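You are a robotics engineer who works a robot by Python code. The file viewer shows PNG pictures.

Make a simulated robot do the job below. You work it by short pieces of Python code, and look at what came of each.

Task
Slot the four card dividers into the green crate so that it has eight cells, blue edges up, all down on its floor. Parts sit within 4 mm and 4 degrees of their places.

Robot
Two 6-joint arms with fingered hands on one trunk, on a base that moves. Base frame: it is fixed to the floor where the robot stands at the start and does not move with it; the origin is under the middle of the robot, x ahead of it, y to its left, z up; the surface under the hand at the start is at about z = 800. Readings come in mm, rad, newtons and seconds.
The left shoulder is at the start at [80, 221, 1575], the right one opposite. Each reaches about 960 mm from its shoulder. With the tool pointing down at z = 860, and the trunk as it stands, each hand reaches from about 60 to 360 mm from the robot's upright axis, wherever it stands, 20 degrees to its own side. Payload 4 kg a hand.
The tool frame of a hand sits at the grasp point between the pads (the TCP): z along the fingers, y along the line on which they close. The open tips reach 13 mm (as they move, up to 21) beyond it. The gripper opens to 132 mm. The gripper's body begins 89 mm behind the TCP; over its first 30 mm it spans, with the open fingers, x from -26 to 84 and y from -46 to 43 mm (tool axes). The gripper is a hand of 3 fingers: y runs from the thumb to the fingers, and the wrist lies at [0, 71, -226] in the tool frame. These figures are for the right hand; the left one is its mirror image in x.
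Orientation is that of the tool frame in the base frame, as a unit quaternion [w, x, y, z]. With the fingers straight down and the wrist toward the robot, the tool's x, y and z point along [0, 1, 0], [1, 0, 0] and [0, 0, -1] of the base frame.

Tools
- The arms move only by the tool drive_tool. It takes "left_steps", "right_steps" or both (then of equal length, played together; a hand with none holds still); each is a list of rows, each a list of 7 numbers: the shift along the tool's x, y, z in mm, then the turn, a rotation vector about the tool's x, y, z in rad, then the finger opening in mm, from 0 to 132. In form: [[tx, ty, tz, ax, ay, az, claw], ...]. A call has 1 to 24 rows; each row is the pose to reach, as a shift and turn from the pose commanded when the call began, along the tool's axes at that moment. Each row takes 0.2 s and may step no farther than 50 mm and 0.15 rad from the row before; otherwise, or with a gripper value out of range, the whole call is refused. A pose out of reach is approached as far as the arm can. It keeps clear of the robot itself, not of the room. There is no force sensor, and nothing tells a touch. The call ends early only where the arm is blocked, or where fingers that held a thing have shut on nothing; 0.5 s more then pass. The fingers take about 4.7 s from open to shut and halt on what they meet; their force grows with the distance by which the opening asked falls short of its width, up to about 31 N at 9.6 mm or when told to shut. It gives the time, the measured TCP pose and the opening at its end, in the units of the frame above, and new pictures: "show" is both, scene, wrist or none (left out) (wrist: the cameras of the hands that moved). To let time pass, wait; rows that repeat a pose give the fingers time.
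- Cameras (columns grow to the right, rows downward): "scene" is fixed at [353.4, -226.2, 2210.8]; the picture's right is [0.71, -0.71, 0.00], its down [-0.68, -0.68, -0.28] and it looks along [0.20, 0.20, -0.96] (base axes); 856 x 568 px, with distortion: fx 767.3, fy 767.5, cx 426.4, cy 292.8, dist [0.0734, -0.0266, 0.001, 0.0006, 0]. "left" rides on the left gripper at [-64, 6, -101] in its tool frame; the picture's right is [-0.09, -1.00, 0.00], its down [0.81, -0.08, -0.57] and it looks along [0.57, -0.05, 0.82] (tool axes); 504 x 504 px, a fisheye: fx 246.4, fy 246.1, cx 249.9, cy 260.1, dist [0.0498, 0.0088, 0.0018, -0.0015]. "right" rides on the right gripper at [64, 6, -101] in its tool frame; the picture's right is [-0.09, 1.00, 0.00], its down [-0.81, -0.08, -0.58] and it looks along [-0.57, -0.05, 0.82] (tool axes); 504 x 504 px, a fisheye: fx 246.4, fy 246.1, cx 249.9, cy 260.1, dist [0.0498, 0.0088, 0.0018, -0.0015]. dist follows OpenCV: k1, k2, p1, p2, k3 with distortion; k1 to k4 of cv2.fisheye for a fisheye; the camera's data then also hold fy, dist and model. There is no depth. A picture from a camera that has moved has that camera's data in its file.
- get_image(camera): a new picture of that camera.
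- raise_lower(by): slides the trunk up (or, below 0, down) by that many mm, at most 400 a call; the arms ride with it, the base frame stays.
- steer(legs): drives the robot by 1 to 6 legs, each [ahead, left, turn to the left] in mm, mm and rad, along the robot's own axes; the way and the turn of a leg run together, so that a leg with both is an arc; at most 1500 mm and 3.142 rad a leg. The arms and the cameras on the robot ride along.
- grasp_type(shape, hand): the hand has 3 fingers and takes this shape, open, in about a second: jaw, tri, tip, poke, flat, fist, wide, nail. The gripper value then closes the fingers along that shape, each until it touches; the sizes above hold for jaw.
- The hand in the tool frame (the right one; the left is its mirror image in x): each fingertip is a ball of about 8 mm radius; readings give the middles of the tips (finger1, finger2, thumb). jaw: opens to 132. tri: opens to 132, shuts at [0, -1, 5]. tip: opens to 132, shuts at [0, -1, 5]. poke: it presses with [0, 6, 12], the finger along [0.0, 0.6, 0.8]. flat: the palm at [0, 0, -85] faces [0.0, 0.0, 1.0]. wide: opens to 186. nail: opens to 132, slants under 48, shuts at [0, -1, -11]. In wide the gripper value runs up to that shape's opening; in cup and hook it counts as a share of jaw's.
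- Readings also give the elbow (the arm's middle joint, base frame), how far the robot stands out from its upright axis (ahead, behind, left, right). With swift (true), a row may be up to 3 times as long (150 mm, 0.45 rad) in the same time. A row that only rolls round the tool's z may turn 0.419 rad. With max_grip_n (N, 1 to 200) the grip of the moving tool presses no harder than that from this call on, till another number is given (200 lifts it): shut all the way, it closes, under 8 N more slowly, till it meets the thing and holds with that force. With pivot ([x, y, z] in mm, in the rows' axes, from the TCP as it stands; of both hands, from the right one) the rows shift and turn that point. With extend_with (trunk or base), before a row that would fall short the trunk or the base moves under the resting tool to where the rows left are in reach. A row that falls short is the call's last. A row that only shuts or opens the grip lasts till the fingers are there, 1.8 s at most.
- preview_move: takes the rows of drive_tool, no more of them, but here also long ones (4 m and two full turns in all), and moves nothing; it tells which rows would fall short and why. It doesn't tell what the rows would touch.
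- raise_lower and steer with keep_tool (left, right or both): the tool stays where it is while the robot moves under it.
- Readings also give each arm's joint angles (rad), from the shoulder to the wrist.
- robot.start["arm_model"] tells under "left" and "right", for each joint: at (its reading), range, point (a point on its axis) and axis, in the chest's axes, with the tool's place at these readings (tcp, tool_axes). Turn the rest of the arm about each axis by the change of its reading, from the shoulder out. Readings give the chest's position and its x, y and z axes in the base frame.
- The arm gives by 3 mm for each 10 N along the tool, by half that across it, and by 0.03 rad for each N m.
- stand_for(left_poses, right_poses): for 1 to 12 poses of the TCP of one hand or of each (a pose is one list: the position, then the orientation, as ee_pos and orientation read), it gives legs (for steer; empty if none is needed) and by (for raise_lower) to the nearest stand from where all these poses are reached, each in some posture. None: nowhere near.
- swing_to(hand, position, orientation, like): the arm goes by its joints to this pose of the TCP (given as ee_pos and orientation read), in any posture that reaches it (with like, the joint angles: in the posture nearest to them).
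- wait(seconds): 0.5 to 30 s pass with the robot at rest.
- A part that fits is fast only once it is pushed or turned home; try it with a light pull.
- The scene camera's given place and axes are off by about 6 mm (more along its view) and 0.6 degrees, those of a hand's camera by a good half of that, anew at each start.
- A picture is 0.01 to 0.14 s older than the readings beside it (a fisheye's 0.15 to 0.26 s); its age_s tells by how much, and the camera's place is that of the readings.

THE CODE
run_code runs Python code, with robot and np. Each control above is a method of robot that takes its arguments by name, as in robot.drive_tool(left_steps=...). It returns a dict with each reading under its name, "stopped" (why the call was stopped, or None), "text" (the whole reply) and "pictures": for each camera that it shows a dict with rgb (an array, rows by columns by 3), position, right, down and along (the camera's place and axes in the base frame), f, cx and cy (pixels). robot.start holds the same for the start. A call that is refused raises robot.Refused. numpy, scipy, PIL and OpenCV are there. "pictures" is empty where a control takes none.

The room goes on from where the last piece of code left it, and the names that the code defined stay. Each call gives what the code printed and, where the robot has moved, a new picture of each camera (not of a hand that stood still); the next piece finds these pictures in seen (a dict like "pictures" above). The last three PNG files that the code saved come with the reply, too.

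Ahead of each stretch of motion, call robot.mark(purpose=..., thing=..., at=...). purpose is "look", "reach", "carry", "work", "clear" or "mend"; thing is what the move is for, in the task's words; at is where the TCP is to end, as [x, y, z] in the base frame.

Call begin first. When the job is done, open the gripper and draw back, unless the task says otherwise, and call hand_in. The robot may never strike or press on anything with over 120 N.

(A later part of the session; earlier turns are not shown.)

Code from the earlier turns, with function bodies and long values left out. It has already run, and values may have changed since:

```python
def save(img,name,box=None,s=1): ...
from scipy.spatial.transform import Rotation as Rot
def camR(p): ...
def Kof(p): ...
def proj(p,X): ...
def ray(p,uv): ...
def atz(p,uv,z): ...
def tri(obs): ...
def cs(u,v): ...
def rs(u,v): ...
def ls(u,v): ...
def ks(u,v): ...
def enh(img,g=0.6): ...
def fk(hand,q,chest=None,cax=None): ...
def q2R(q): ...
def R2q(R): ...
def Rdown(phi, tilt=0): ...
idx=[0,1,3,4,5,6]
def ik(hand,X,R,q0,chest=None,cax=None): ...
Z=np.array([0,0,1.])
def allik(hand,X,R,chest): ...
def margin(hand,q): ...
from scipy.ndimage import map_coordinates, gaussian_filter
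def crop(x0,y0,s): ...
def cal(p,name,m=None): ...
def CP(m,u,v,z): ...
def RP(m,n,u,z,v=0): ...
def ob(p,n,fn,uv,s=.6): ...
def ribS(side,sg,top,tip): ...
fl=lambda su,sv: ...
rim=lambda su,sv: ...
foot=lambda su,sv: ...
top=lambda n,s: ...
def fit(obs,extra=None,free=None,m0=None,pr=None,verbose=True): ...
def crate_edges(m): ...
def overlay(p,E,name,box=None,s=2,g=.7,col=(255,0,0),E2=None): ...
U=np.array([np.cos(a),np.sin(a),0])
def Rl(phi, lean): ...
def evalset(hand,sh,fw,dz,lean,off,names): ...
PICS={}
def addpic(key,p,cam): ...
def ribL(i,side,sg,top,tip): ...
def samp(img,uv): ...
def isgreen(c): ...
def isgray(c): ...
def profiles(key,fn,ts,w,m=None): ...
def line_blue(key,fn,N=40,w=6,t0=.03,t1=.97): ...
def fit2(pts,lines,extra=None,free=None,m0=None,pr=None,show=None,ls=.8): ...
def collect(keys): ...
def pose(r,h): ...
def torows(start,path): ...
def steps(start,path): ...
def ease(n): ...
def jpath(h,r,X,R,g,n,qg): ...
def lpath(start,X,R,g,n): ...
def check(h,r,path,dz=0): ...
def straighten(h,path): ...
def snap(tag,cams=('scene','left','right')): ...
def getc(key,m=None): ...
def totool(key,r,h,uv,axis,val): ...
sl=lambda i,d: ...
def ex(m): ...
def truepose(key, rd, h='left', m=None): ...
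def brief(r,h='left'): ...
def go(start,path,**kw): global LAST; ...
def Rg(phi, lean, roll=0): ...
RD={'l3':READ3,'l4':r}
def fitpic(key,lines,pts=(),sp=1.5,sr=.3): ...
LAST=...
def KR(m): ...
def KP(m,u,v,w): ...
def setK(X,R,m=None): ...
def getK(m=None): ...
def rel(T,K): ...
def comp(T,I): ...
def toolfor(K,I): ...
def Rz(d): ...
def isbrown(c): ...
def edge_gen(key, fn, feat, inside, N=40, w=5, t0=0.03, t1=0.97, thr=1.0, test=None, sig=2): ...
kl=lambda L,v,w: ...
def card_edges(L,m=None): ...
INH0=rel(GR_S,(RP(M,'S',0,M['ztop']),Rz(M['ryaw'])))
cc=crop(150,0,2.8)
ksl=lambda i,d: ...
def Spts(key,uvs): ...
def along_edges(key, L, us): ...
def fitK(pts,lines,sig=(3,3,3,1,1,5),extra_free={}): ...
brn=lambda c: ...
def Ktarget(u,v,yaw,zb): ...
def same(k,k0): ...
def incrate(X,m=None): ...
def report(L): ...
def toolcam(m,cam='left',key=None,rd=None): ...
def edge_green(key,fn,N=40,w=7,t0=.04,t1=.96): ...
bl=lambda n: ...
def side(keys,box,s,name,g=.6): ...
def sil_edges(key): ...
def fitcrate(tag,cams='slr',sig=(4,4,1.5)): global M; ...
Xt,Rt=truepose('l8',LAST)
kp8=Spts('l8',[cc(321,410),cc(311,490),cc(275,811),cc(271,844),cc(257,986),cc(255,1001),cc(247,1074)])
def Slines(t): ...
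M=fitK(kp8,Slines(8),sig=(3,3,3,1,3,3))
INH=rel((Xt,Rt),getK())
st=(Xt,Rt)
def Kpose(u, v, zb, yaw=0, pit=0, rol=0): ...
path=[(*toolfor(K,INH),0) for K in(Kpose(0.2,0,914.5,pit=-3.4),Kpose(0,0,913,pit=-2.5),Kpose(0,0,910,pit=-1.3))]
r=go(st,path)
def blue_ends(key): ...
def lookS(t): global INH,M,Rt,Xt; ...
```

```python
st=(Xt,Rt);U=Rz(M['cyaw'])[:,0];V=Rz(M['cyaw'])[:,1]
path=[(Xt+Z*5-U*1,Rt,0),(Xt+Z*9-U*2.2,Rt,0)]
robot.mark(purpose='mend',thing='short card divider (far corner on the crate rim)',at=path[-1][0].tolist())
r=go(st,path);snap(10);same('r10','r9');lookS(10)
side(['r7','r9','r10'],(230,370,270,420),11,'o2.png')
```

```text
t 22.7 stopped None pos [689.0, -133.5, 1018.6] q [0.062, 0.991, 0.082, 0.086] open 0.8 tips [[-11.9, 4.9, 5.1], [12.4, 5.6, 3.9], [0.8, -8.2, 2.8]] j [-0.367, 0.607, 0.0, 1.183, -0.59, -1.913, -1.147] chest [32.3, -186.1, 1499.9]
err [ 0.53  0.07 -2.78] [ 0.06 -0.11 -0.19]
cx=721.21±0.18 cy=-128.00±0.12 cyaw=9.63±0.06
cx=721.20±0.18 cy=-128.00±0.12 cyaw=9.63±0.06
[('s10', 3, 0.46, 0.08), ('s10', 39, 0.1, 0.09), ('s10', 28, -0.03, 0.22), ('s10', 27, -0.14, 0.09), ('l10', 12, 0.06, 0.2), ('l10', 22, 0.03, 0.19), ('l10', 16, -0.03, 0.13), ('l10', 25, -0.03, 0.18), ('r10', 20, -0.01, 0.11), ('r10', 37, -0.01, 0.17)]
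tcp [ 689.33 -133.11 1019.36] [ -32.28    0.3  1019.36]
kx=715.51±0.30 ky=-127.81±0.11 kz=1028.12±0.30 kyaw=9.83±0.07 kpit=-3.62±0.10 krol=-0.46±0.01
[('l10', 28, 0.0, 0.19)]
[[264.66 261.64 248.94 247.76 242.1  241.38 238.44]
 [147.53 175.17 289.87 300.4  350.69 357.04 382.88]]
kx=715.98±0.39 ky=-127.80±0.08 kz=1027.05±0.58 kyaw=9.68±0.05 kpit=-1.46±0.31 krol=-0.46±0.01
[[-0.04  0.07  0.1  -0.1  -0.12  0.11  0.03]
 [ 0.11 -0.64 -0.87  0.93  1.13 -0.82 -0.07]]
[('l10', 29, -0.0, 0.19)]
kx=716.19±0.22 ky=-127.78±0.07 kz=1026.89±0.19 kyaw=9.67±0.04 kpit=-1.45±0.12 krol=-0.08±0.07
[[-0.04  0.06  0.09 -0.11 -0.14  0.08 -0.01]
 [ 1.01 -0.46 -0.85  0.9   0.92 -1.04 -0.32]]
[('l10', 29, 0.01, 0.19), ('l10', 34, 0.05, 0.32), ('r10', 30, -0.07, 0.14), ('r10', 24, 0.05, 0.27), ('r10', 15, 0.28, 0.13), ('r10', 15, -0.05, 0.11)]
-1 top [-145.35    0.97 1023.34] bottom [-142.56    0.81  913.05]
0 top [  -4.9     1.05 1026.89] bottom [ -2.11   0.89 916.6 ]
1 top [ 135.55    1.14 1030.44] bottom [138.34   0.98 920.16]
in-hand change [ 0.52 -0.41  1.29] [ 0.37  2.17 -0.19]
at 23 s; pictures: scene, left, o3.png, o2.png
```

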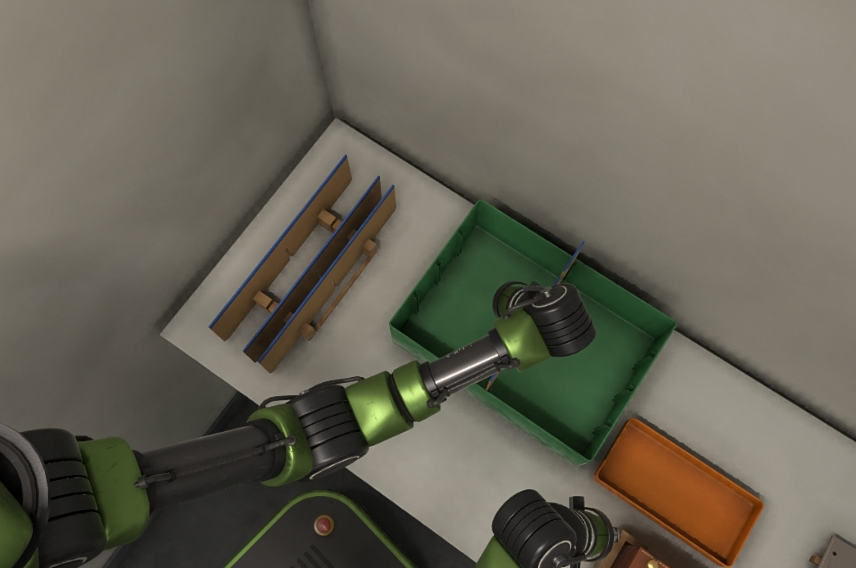

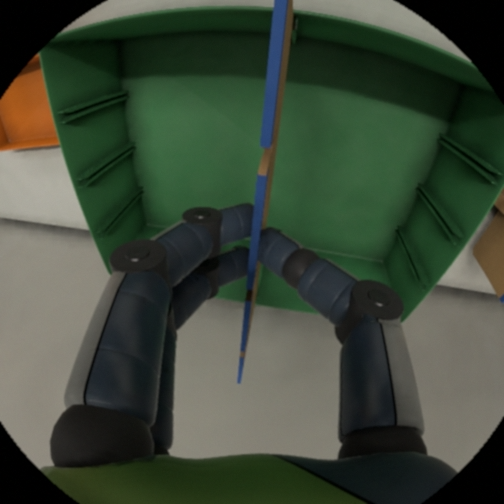

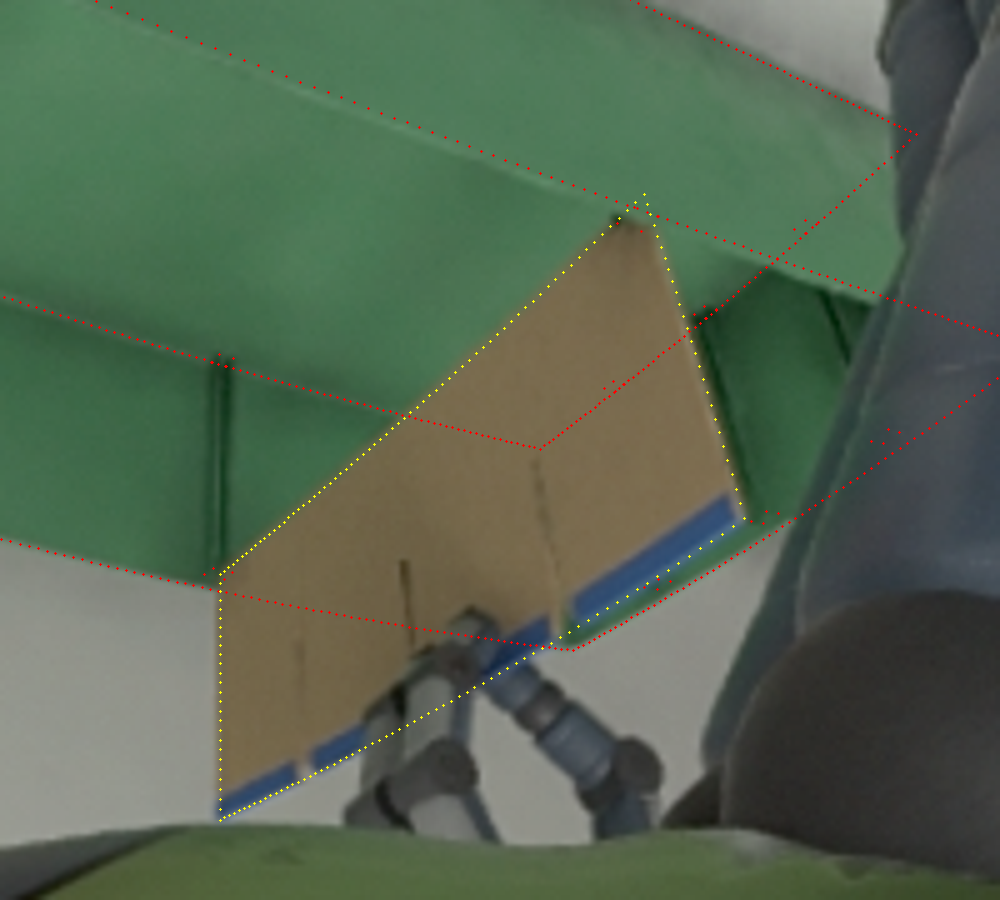

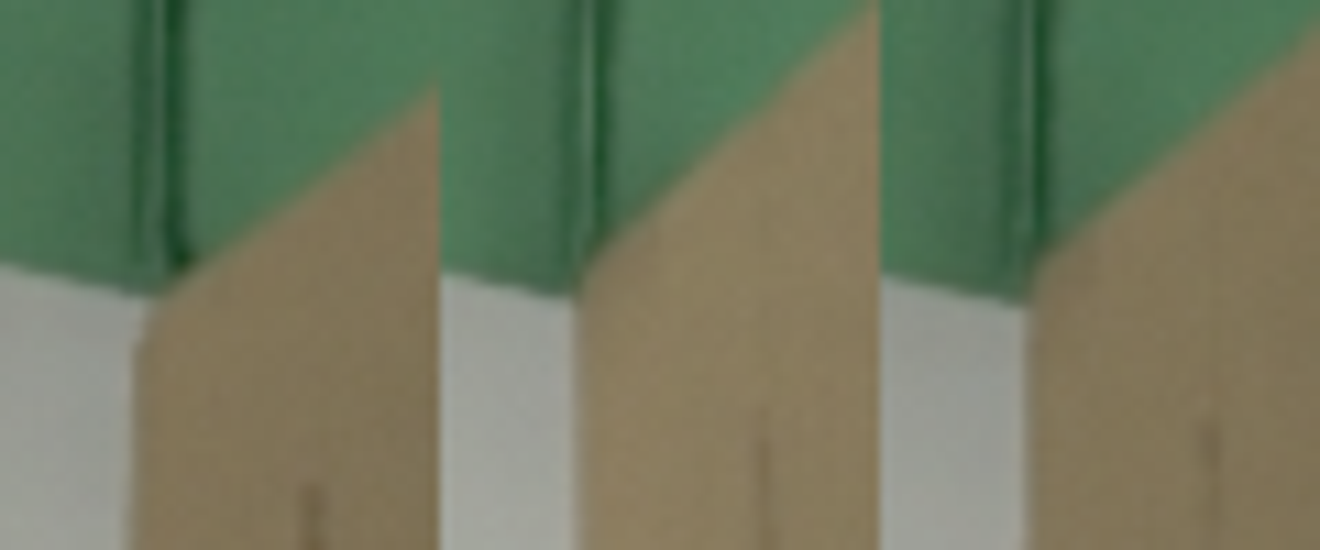

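```python
st=(Xt,Rt)
path=[(Xt-Z*d+U*u-V*v,Rt,0) for d,u,v in[(3,0,.4),(8,0,.6),(14,1,.7),(21,2.5,.7)]]
robot.mark(purpose='carry',thing='short card divider',at=(Xt+U*5-Z*111).tolist())
r=go(st,path);snap(11);same('r11','r10');lookS(11)
```

```text
t 24.2 stopped None pos [692.2, -133.3, 998.4] q [0.063, 0.991, 0.083, 0.085] open 0.8 tips [[-11.9, 4.9, 5.1], [12.4, 5.6, 3.9], [0.8, -8.2, 2.8]] j [-0.365, 0.613, 0.0, 1.114, -0.578, -1.859, -1.112] chest [32.1, -186.2, 1499.9]
err [0.29 0.08 0.04] [-0.01 -0.06 -0.23]
cx=721.28±0.18 cy=-127.99±0.12 cyaw=9.58±0.06
cx=721.29±0.18 cy=-127.98±0.12 cyaw=9.58±0.06
[('s11', 3, 0.49, 0.03), ('s11', 39, 0.08, 0.09), ('s11', 27, -0.04, 0.2), ('s11', 27, -0.11, 0.08), ('l11', 16, 0.04, 0.17), ('l11', 19, 0.02, 0.16), ('l11', 4, -0.06, 0.05), ('l11', 27, -0.0, 0.14), ('r11', 20, -0.01, 0.13), ('r11', 17, 0.0, 0.1), ('r11', 37, 0.01, 0.16)]
tcp [ 691.6  -133.7   997.97] [-30.23  -0.69 997.97]
kx=718.48±0.30 ky=-128.33±0.10 kz=1005.41±0.30 kyaw=9.74±0.06 kpit=-1.28±0.10 krol=0.02±0.01
[('l11', 29, 0.0, 0.2)]
[[264.71 261.67 249.   247.86 242.26 241.56 238.67]
 [148.45 176.09 289.58 299.72 349.   355.16 380.4 ]]
kx=718.34±0.42 ky=-128.37±0.08 kz=1005.19±0.64 kyaw=9.68±0.05 kpit=-0.38±0.32 krol=0.02±0.01
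[[-0.04  0.06  0.12 -0.12 -0.11  0.1   0.02]
 [ 0.14 -0.63 -1.08  1.07  1.02 -0.78 -0.08]]
[('l11', 30, -0.0, 0.19)]
kx=718.12±0.17 ky=-128.37±0.07 kz=1005.56±0.20 kyaw=9.67±0.04 kpit=-0.18±0.12 krol=-0.16±0.08
[[-0.    0.06  0.06 -0.17 -0.11  0.1   0.07]
 [ 0.14 -0.55 -0.41  1.66  1.12 -0.75 -0.43]]
[('l11', 30, -0.01, 0.19), ('l11', 19, 0.01, 0.31), ('r11', 30, 0.02, 0.13), ('r11', 23, 0.02, 0.24), ('r11', 15, 0.14, 0.23), ('r11', 15, -0.1, 0.15)]
-1 top [-143.69   -0.07 1005.13] bottom [-143.35   -0.37  894.82]
0 top [  -3.2     0.14 1005.56] bottom [ -2.86  -0.16 895.25]
1 top [ 137.29    0.35 1005.99] bottom [137.63   0.05 895.68]
in-hand change [-0.33 -0.   -0.21] [-0.18  1.11 -0.09]
at 24 s; pictures: scene, left, o3.png
```

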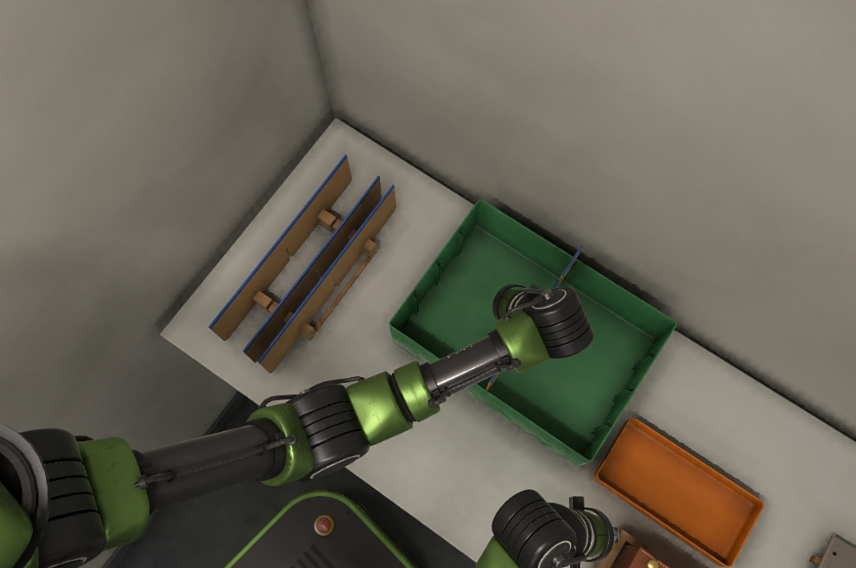

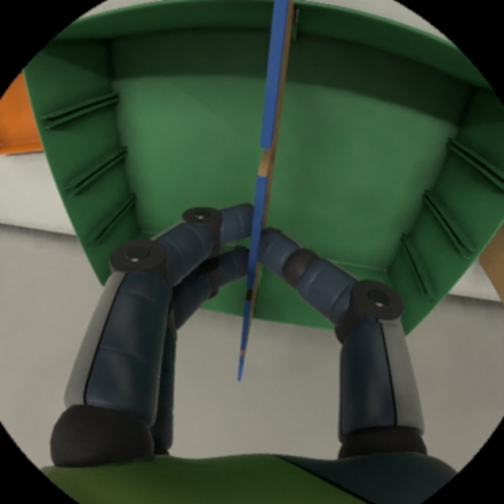

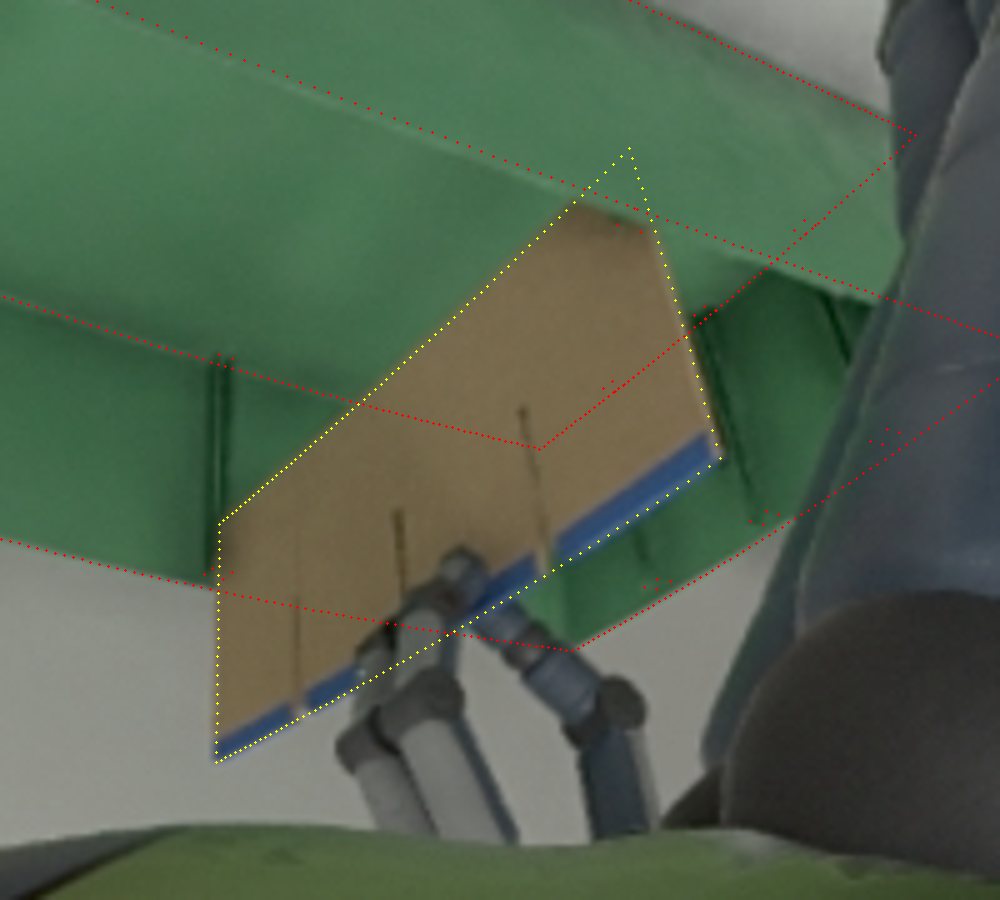

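```python
st=(Xt,Rt)
def rotV(deg): return Rot.from_rotvec(V*np.radians(deg)).as_matrix()
ds=[6,17,31,46,61,73,82,88,92]
path=[(Xt-Z*d+U*1.4*min(1,d/30),rotV(-1.2*min(1,d/45))@Rt,0) for d in ds]
check('left',LAST,path);t=robot.preview_move(left_steps=torows(st,path))['text'];print(t)
assert t.startswith('every')
robot.mark(purpose='carry',thing='short card divider',at=path[-1][0].tolist())
r=go(st,path);snap(12);same('r12','r11')
save(enh(PICS['r12'][0]['rgb'],.7),'o1.png',(200,280,400,460),5)
try: lookS(12)
except Exception as e: print(repr(e))
```

```text
left 0.18j6 0.21j6 0.25j6 0.29j6 0.33j6 0.37j6 0.39j6 0.41j6 0.43j6
every row is in reach
left fingertips at the last pose, as now bent (base frame): [[684.0, -139.0, 900.0], [707.0, -136.0, 906.0], [693.0, -124.0, 902.0]]
t 26.4 stopped None pos [692.9, -132.2, 909.6] q [0.061, 0.99, 0.083, 0.095] open 0.9 tips [[-11.9, 4.9, 5.1], [12.4, 5.6, 3.9], [0.8, -8.2, 2.8]] j [-0.367, 0.641, 0.0, 0.796, -0.56, -1.604, -0.944] chest [30.5, -186.6, 1498.9]
err [-0.08  1.26  3.63] [ 0.    0.07 -0.22]
cx=721.30±0.18 cy=-128.03±0.11 cyaw=9.62±0.06
cx=721.32±0.18 cy=-128.03±0.11 cyaw=9.61±0.06
[('s12', 39, 0.07, 0.08), ('s12', 29, -0.03, 0.19), ('s12', 27, -0.1, 0.08), ('l12', 18, -0.01, 0.13), ('l12', 15, 0.03, 0.1), ('l12', 16, 0.02, 0.08), ('r12', 28, -0.07, 0.08), ('r12', 37, 0.05, 0.17)]
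tcp [ 692.49 -133.14  907.39] [-29.29  -0.22 907.39]
kx=718.86±0.30 ky=-127.89±0.10 kz=915.48±0.30 kyaw=9.69±0.06 kpit=-1.24±0.10 krol=-0.25±0.01
[('l12', 30, -0.01, 0.23)]
[[264.25 261.21 248.92 247.79 242.5  241.87 238.83]
 [150.22 178.06 289.18 299.32 346.42 351.98 378.81]]
kx=719.47±0.54 ky=-127.86±0.09 kz=914.42±0.64 kyaw=9.62±0.07 kpit=-0.31±0.54 krol=-0.25±0.01
[[-0.02  0.09  0.13 -0.04 -0.21 -0.11  0.35]
 [ 0.19 -0.79 -1.25  0.28  1.71  0.78 -3.23]]
[('l12', 30, -0.0, 0.23)]
kx=719.09±0.24 ky=-127.90±0.07 kz=914.93±0.29 kyaw=9.59±0.05 kpit=0.04±0.20 krol=-0.46±0.17
[[ 0.04  0.09  0.03 -0.13 -0.23 -0.12  0.4 ]
 [ 0.04 -0.7  -0.51  0.9   1.52  0.48 -4.13]]
[('l12', 31, -0.01, 0.22), ('l12', 3, 0.29, 0.18), ('r12', 21, -0.11, 0.16), ('r12', 20, 0.23, 0.18), ('r12', 15, 0.14, 0.26)]
-1 top [-142.68    0.56  915.04] bottom [-142.76   -0.32  804.72]
0 top [ -2.18   0.5  914.93] bottom [ -2.27  -0.38 804.62]
1 top [138.31   0.44 914.82] bottom [138.22  -0.44 804.51]
in-hand change [0.11 0.03 0.59] [-0.21  1.28 -0.08]
at 26 s; pictures: scene, left, o1.png, o3.png
```

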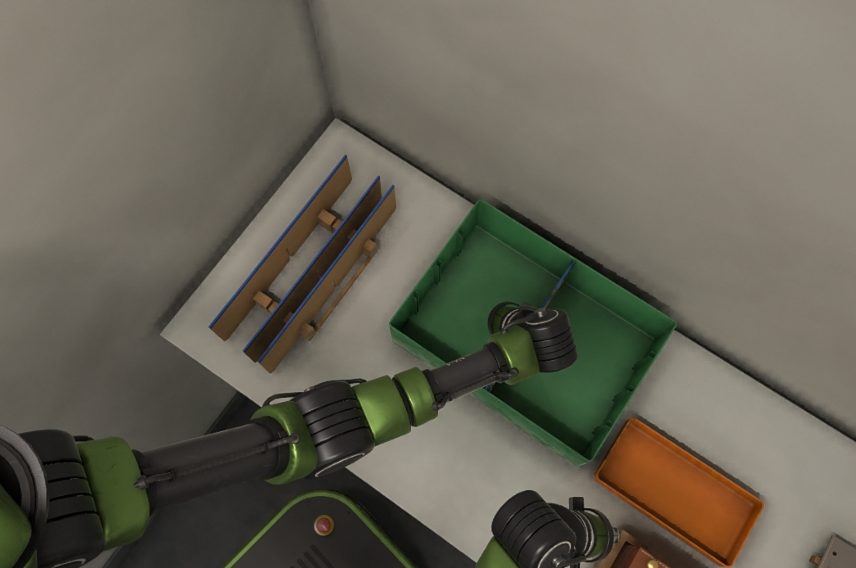

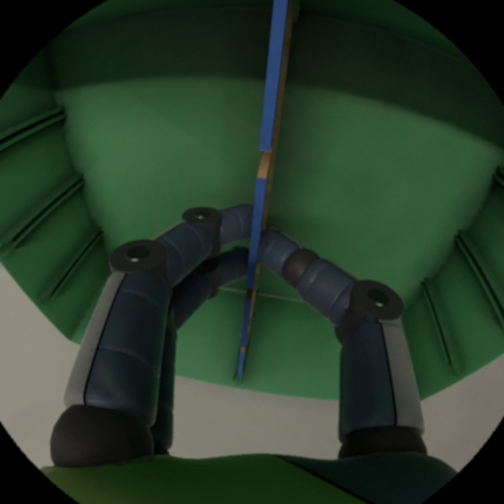

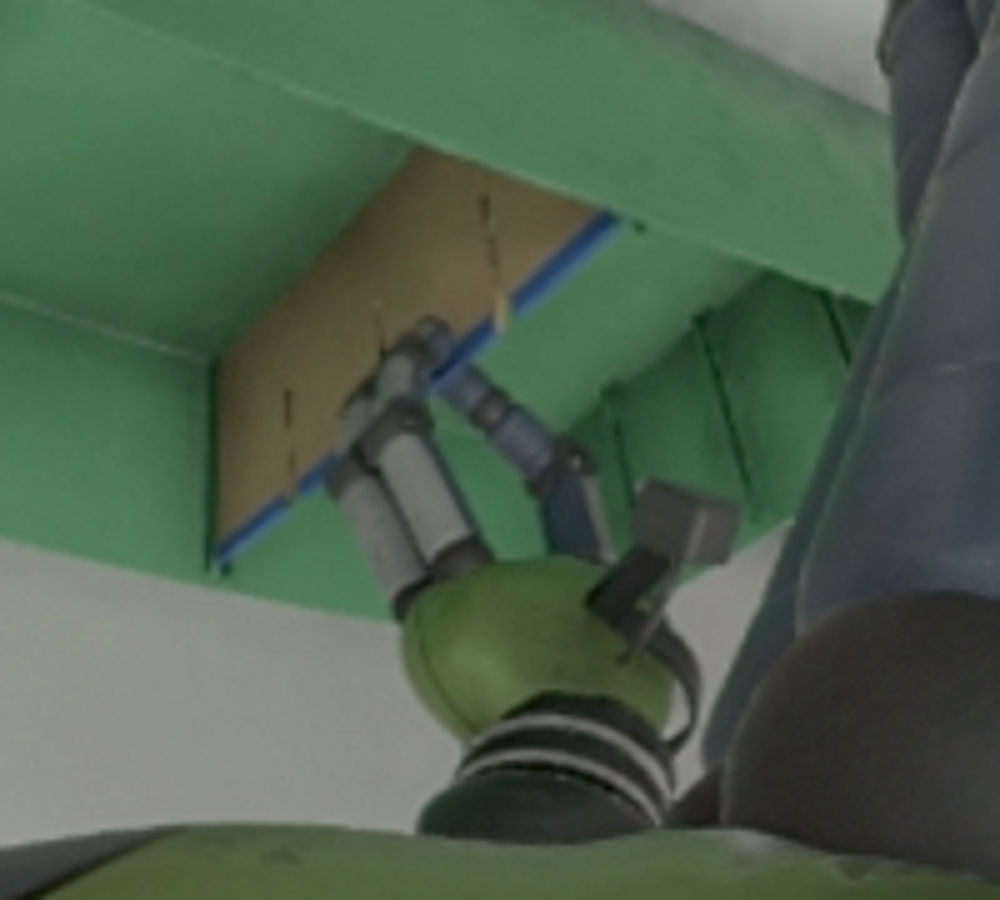

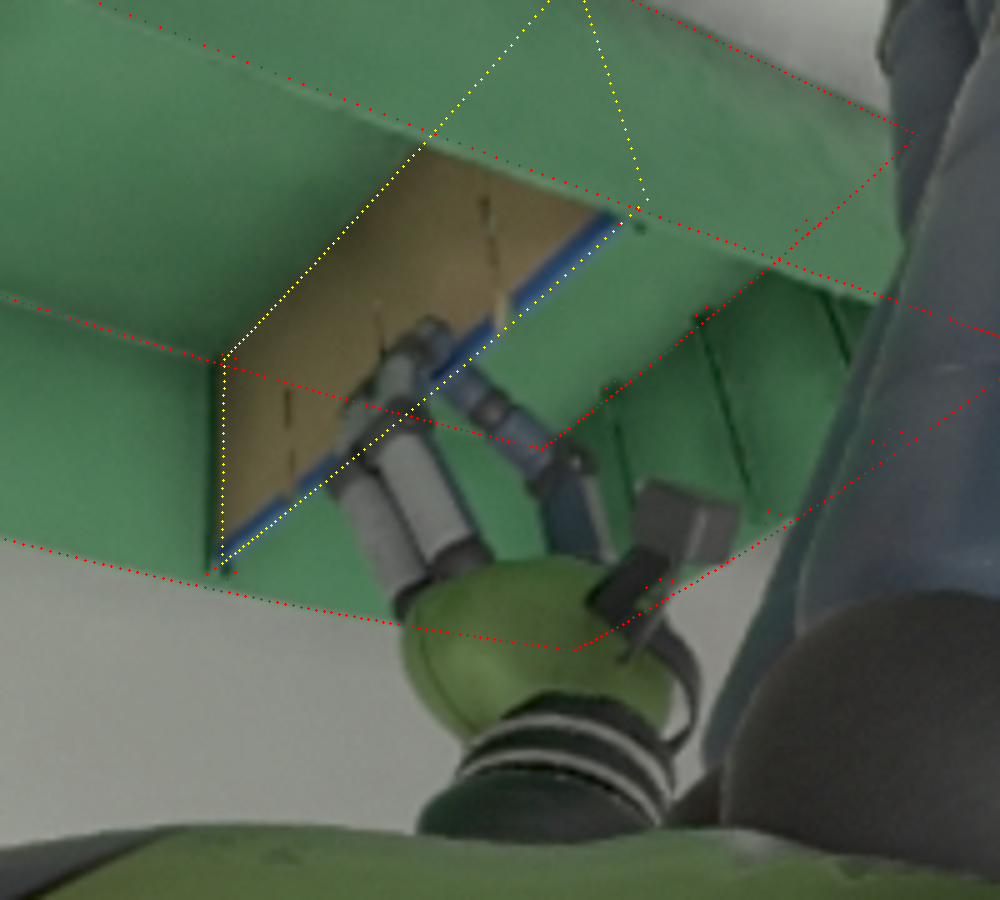

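```python
S_FINAL=dict(M)
ch=np.array(LAST['chest position'])
for dz in(0,-30):
  for lean in(0,5,10):
    s=''
    for n,u in(('p3',72),('p2',0),('p1',-72)):
        s+=n+': '
        for z in(903,970,1050):
            qq,e=ik('left',CP(M,u,30,z),Rg(M['cyaw']-180,lean,-8),[-.3,0.8,0,1,-0.3,-1.3,-2.6],ch+[0,0,dz],LAST['chest axes']);m=margin('left',qq);s+=(f'{m.min():.2f}j{idx[m.argmin()]+1}({qq[3]:.2f}) ' if e<1 else f'X{e:.0f} ')
    for n in 'AC':
        qq,e=ik('left',RP(M,n,-30,1052),Rg(M['ryaw']-90,lean,-3),[.4,0.1,0,1.9,-0.6,-1.7,-1.9],ch+[0,0,dz],LAST['chest axes']);m=margin('left',qq);s+=n+(f':{m.min():.2f}j{idx[m.argmin()]+1} ' if e<1 else f'X{e:.0f} ')
    print(dz,lean,s)
# where the long cards stand now (scene picture)
pr={n+k:(M[n+k],4 if k=='y' else .01) for n in 'ABC' for k in 'xy'}
m_,parts=fit2([],[line_blue('s12',bl(n),w=6) for n in 'ABC'],None,list(pr),None,pr,show='all');print({k:round(m_[k]-M[k],2) for k in pr});M=m_
```

```text
0 0 p3: X25 0.26j4(0.29) 0.26j7(0.79) p2: 0.37j7(0.77) 0.31j7(1.04) 0.26j7(1.24) p1: 0.38j7(1.18) 0.33j7(1.38) 0.28j7(1.54) A:0.06j6 C:0.20j6 
0 5 p3: X21 0.30j7(0.48) 0.25j7(0.84) p2: 0.34j7(0.83) 0.30j7(1.08) 0.27j7(1.28) p1: 0.37j7(1.22) 0.33j7(1.41) 0.30j7(1.58) A:0.11j6 C:0.25j6 
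0 10 p3: X17 0.26j7(0.56) 0.25j7(0.89) p2: 0.31j7(0.87) 0.29j7(1.12) 0.28j7(1.31) p1: 0.35j7(1.25) 0.33j7(1.44) 0.31j7(1.60) A:0.17j6 C:0.31j6 
-30 0 p3: X13 0.30j7(0.58) 0.24j7(0.87) p2: 0.34j7(0.91) 0.29j7(1.13) 0.24j7(1.29) p1: 0.36j7(1.28) 0.31j7(1.45) 0.26j7(1.59) AX2 C:0.14j6 
-30 5 p3: X8 0.27j7(0.66) 0.24j7(0.92) p2: 0.32j7(0.96) 0.29j7(1.17) 0.26j7(1.33) p1: 0.35j7(1.31) 0.32j7(1.48) 0.28j7(1.62) A:0.04j6 C:0.18j6 
-30 10 p3: X4 0.25j7(0.72) 0.24j7(0.96) p2: 0.30j7(1.00) 0.28j7(1.20) 0.27j7(1.36) p1: 0.34j7(1.34) 0.32j7(1.51) 0.31j7(1.65) A:0.10j6 C:0.24j6 
Ax=539.97±0.01 Ay=197.82±0.24 Bx=533.79±0.01 By=229.71±0.25 Cx=521.15±0.01 Cy=303.91±0.24
{'Ax': -0.0, 'Ay': 0.09, 'Bx': 0.0, 'By': -3.38, 'Cx': 0.0, 'Cy': -0.07}
at 26 s; pictures: none, as the robot has not moved
```

```python
def arc(st,X1,R1,g,zup,n,g0=None):
    # rise, cross over, come down: one smooth cubic Bezier
    X0,R0=st;B=[X0,np.r_[X0[:2],zup],np.r_[X1[:2],zup],X1];t=np.linspace(0,1,400)[:,None]
    C=(1-t)**3*B[0]+3*t*(1-t)**2*B[1]+3*t*t*(1-t)*B[2]+t**3*B[3];d=np.r_[0,np.cumsum(np.linalg.norm(np.diff(C,axis=0),axis=1))]
    dv=Rot.from_matrix(R1@R0.T).as_rotvec();out=[]
    for s in ease(n):
        x=np.array([np.interp(s*d[-1],d,C[:,k]) for k in range(3)]);h=np.linalg.norm((x-X0)[:2])/np.linalg.norm((X1-X0)[:2])
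        out.append((x,Rot.from_rotvec(h*dv).as_matrix()@R0,g))
    return out
def grasp_pose(n,dv=0):
    R=Rg(M['ryaw']-90,5,-3.5);return RP(M,n,-31,M['ztop']-11.5,dv)-R@np.array([0,-.4,5]),R
XG,RG=grasp_pose('A',-.8)
robot.mark(purpose='clear',thing='short card divider',at=(Xt+Z*30).tolist())
st=(Xt-Z*1.5,Rt)
r=go(st,[(st[0],Rt,12),(Xt+Z*10,Rt,12),(Xt+Z*28,Rt,12)])
st=(Xt+Z*28,Rt)
path=arc(st,XG+Z*30,RG,12,990,14);check('left',LAST,path)
print(np.array([p[0] for p in path]).T)
robot.mark(purpose='reach',thing='first long card divider',at=XG.tolist())
r=go(st,path);snap(13);same('r13','r12')
def lookrack(t,names):
    global M,Xt,Rt
    k=f'l{t}'
    for it in range(2): M=fitpic(k,[l for l in [line_blue(k,bl(n),w=16) for n in names]+collect([k]) if l],sp=1,sr=.15)
    Xt,Rt=truepose(k,LAST);print('tcp',Xt,'to grasp',Rz(M['ryaw']).T@(XG-Xt),np.degrees(Rot.from_matrix(Rt.T@RG).as_rotvec()))
    overlay(getc(k),[bl(n)(M) for n in names],'o1.png',(60,0,460,420),2.5,g=.6)
lookrack(13,'ABC')
```

```text
t 28.3 stopped None pos [693.0, -130.7, 935.4] q [0.06, 0.99, 0.082, 0.094] open 12.5 tips [[-12.3, 14.3, 5.0], [11.8, 13.3, 4.9], [0.6, -15.5, 4.7]] j [-0.365, 0.614, 0.0, 0.923, -0.565, -1.689, -1.0] chest [31.1, -186.8, 1500.5]
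err [0.51 2.44 0.01] [ 0.2   0.09 -0.06]
left 0.29j6 0.24j6 0.20j6 0.17j6 0.16j6 0.15j6 0.15j6 0.16j6 0.18j6 0.21j6 0.24j6 0.28j6 0.31j6 0.35j6
[[ 688.14  678.39  665.88  651.44  635.62  618.9   601.72  584.52  567.77  551.89  537.35  524.63  514.42  509.16]
 [-125.44 -108.18  -86.02  -60.46  -32.44   -2.82   27.61   58.05   87.72  115.84  141.6   164.11  182.19  191.52]
 [ 949.04  958.56  965.41  970.5   974.14  976.49  977.64  977.61  976.42  974.05  970.41  965.27  957.95  945.92]]
t 32.1 stopped None pos [509.0, 193.2, 945.9] q [0.027, 0.995, 0.089, 0.048] open 12.5 tips [[-12.3, 14.3, 5.0], [11.8, 13.3, 4.9], [0.6, -15.5, 4.7]] j [0.251, 0.058, 0.0, 1.765, -0.628, -1.658, -1.719] chest [29.4, -185.9, 1499.6]
err [-0.16  1.68 -0.02] [-0.06  0.22 -0.13]
l13_tx=-0.62±0.22 l13_ty=0.15±0.74 l13_tz=-0.21±0.72 l13_rx=0.02±0.10 l13_ry=0.02±0.06 l13_rz=0.07±0.07
[(27, -0.11, 0.12), (29, 0.18, 0.16), (23, -0.1, 0.2), (15, 0.01, 0.12)]
l13_tx=-0.62±0.22 l13_ty=0.16±0.75 l13_tz=-0.21±0.72 l13_rx=0.02±0.10 l13_ry=0.02±0.06 l13_rz=0.07±0.07
[(27, -0.11, 0.12), (29, 0.18, 0.16), (23, -0.11, 0.22), (15, 0.01, 0.11)]
tcp [508.5  193.22 946.53] to grasp [  0.35  -1.79 -30.61] [ 0.03 -0.25  0.03]
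at 32 s; pictures: scene, left, o1.png
```

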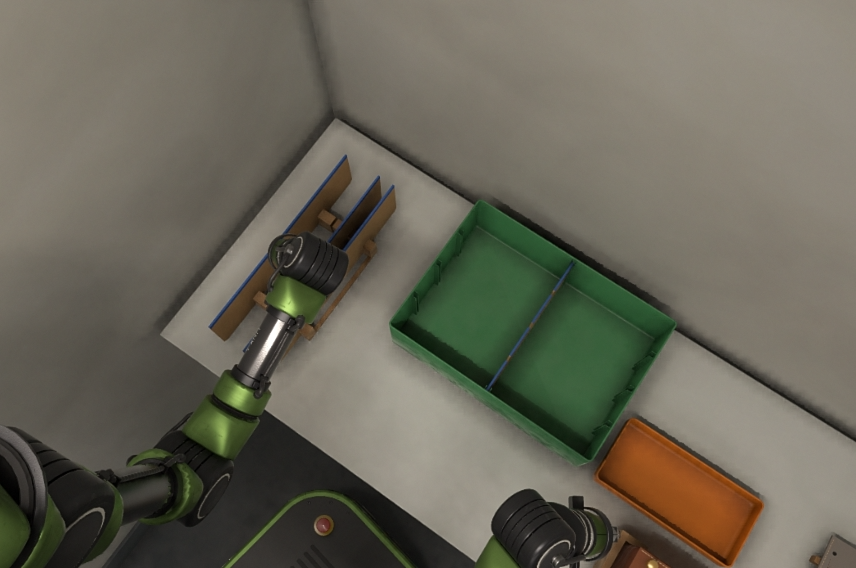

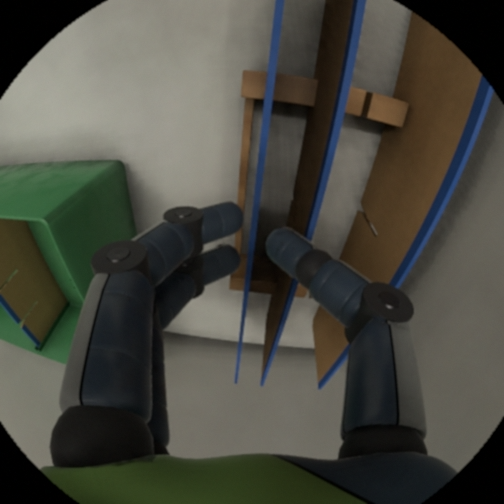

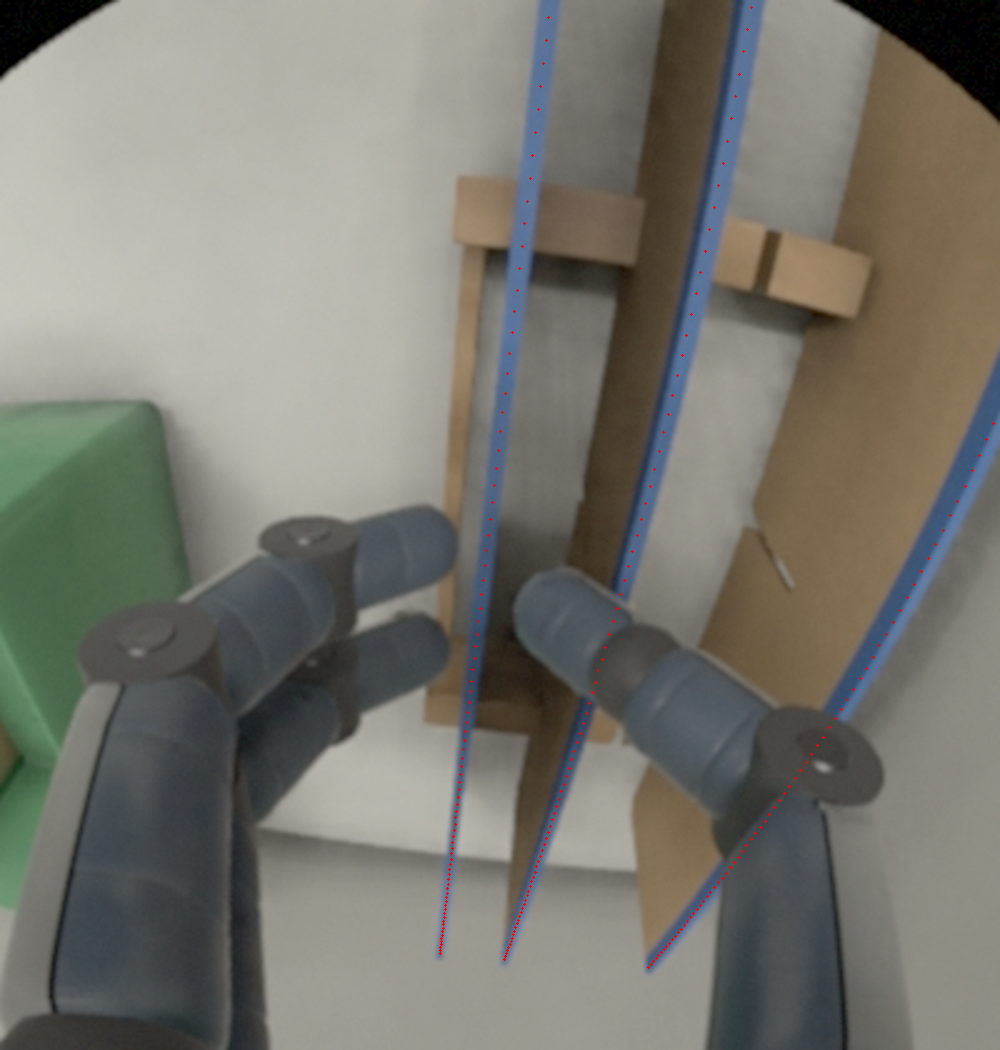

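```python
def pick(t,name,thing,others):
    global M,Xt,Rt,INH,INH0
    st=(Xt,Rt);robot.mark(purpose='reach',thing=thing,at=XG.tolist())
    r=go(st,[(XG+Z*d,RG,12) for d in(23,13,5,0)]+[(XG,RG,0)]);snap(t);same(f'r{t}',f'r{t-1}');k=f'l{t}'
    M=fitpic(k,[l for l in [line_blue(k,bl(n),w=16) for n in others]+collect([k]) if l],sp=.8,sr=.12);Xt,Rt=truepose(k,LAST);print('tcp',Xt,XG)
    INH=INH0=rel((Xt,Rt),(RP(M,name,0,M['ztop']),Rz(M['ryaw'])))
    assert r['stopped'] is None and np.linalg.norm(Xt-XG)<4
    st=(Xt,Rt);robot.mark(purpose='carry',thing=thing,at=(Xt+Z*134).tolist())
    r=go(st,[(Xt+Z*d,Rt,0) for d in(8,24,50,81,109,127,134)]);t+=1;snap(t);same(f'r{t}',f'r{t-1}');k=f'l{t}'
    M=fitpic(k,[l for l in [line_blue(k,bl(n),w=8) for n in others]+collect([k]) if l],sp=.8,sr=.12);Xt,Rt=truepose(k,LAST);print('tcp',Xt)
    setK(*comp((Xt,Rt),INH));M['krol']+=4
    overlay(getc(k),[kl('Ll',0,0)(M)],'o1.png',(150,0,370,430),2.6,E2=[kl('Ll',1,'b')(M)])
    overlay(getc(f's{t}'),card_edges('Ll'),'o2.png',(200,130,420,380),4.5)
    overlay(getc(f'r{t}'),card_edges('Ll'),'o3.png',(404,260,504,440),6)
pick(14,'A','first long card divider','C')
```

```text
t 34.5 stopped None pos [509.8, 191.1, 916.1] q [0.029, 0.995, 0.088, 0.048] open 0.9 tips [[-11.7, 6.3, 5.2], [12.3, 5.7, 6.1], [-0.2, -7.3, 3.3]] j [0.246, 0.052, 0.0, 1.681, -0.627, -1.59, -1.663] chest [29.7, -185.9, 1499.6]
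err [ 0.64 -0.42  0.18] [-0.29  0.19 -0.03]
l14_tx=0.90±1.05 l14_ty=0.41±0.76 l14_tz=-0.51±0.85 l14_rx=-0.00±0.09 l14_ry=0.10±0.12 l14_rz=0.04±0.11
[(14, -0.09, 0.34), (14, -0.03, 0.13)]
tcp [509.53 191.59 916.14] [509.16 191.52 915.92]
t 36.3 stopped None pos [511.3, 190.7, 1050.0] q [0.025, 0.995, 0.088, 0.045] open 1.1 tips [[-11.7, 6.3, 5.2], [12.2, 6.3, 4.1], [-0.2, -7.3, 3.3]] j [0.239, 0.141, 0.0, 1.976, -0.677, -1.902, -1.899] chest [29.6, -186.0, 1499.6]
err [ 1.77 -0.89 -0.14] [ 0.24 -0.37  0.01]
l15_tx=-0.16±0.66 l15_ty=-3.36±1.17 l15_tz=0.37±0.91 l15_rx=0.12±0.16 l15_ry=0.06±0.10 l15_rz=0.01±0.09
[(27, -0.0, 0.11), (24, -0.06, 0.15)]
tcp [ 508.77  189.46 1047.06]
at 36 s; pictures: scene, left, o1.png, o2.png, o3.png
```

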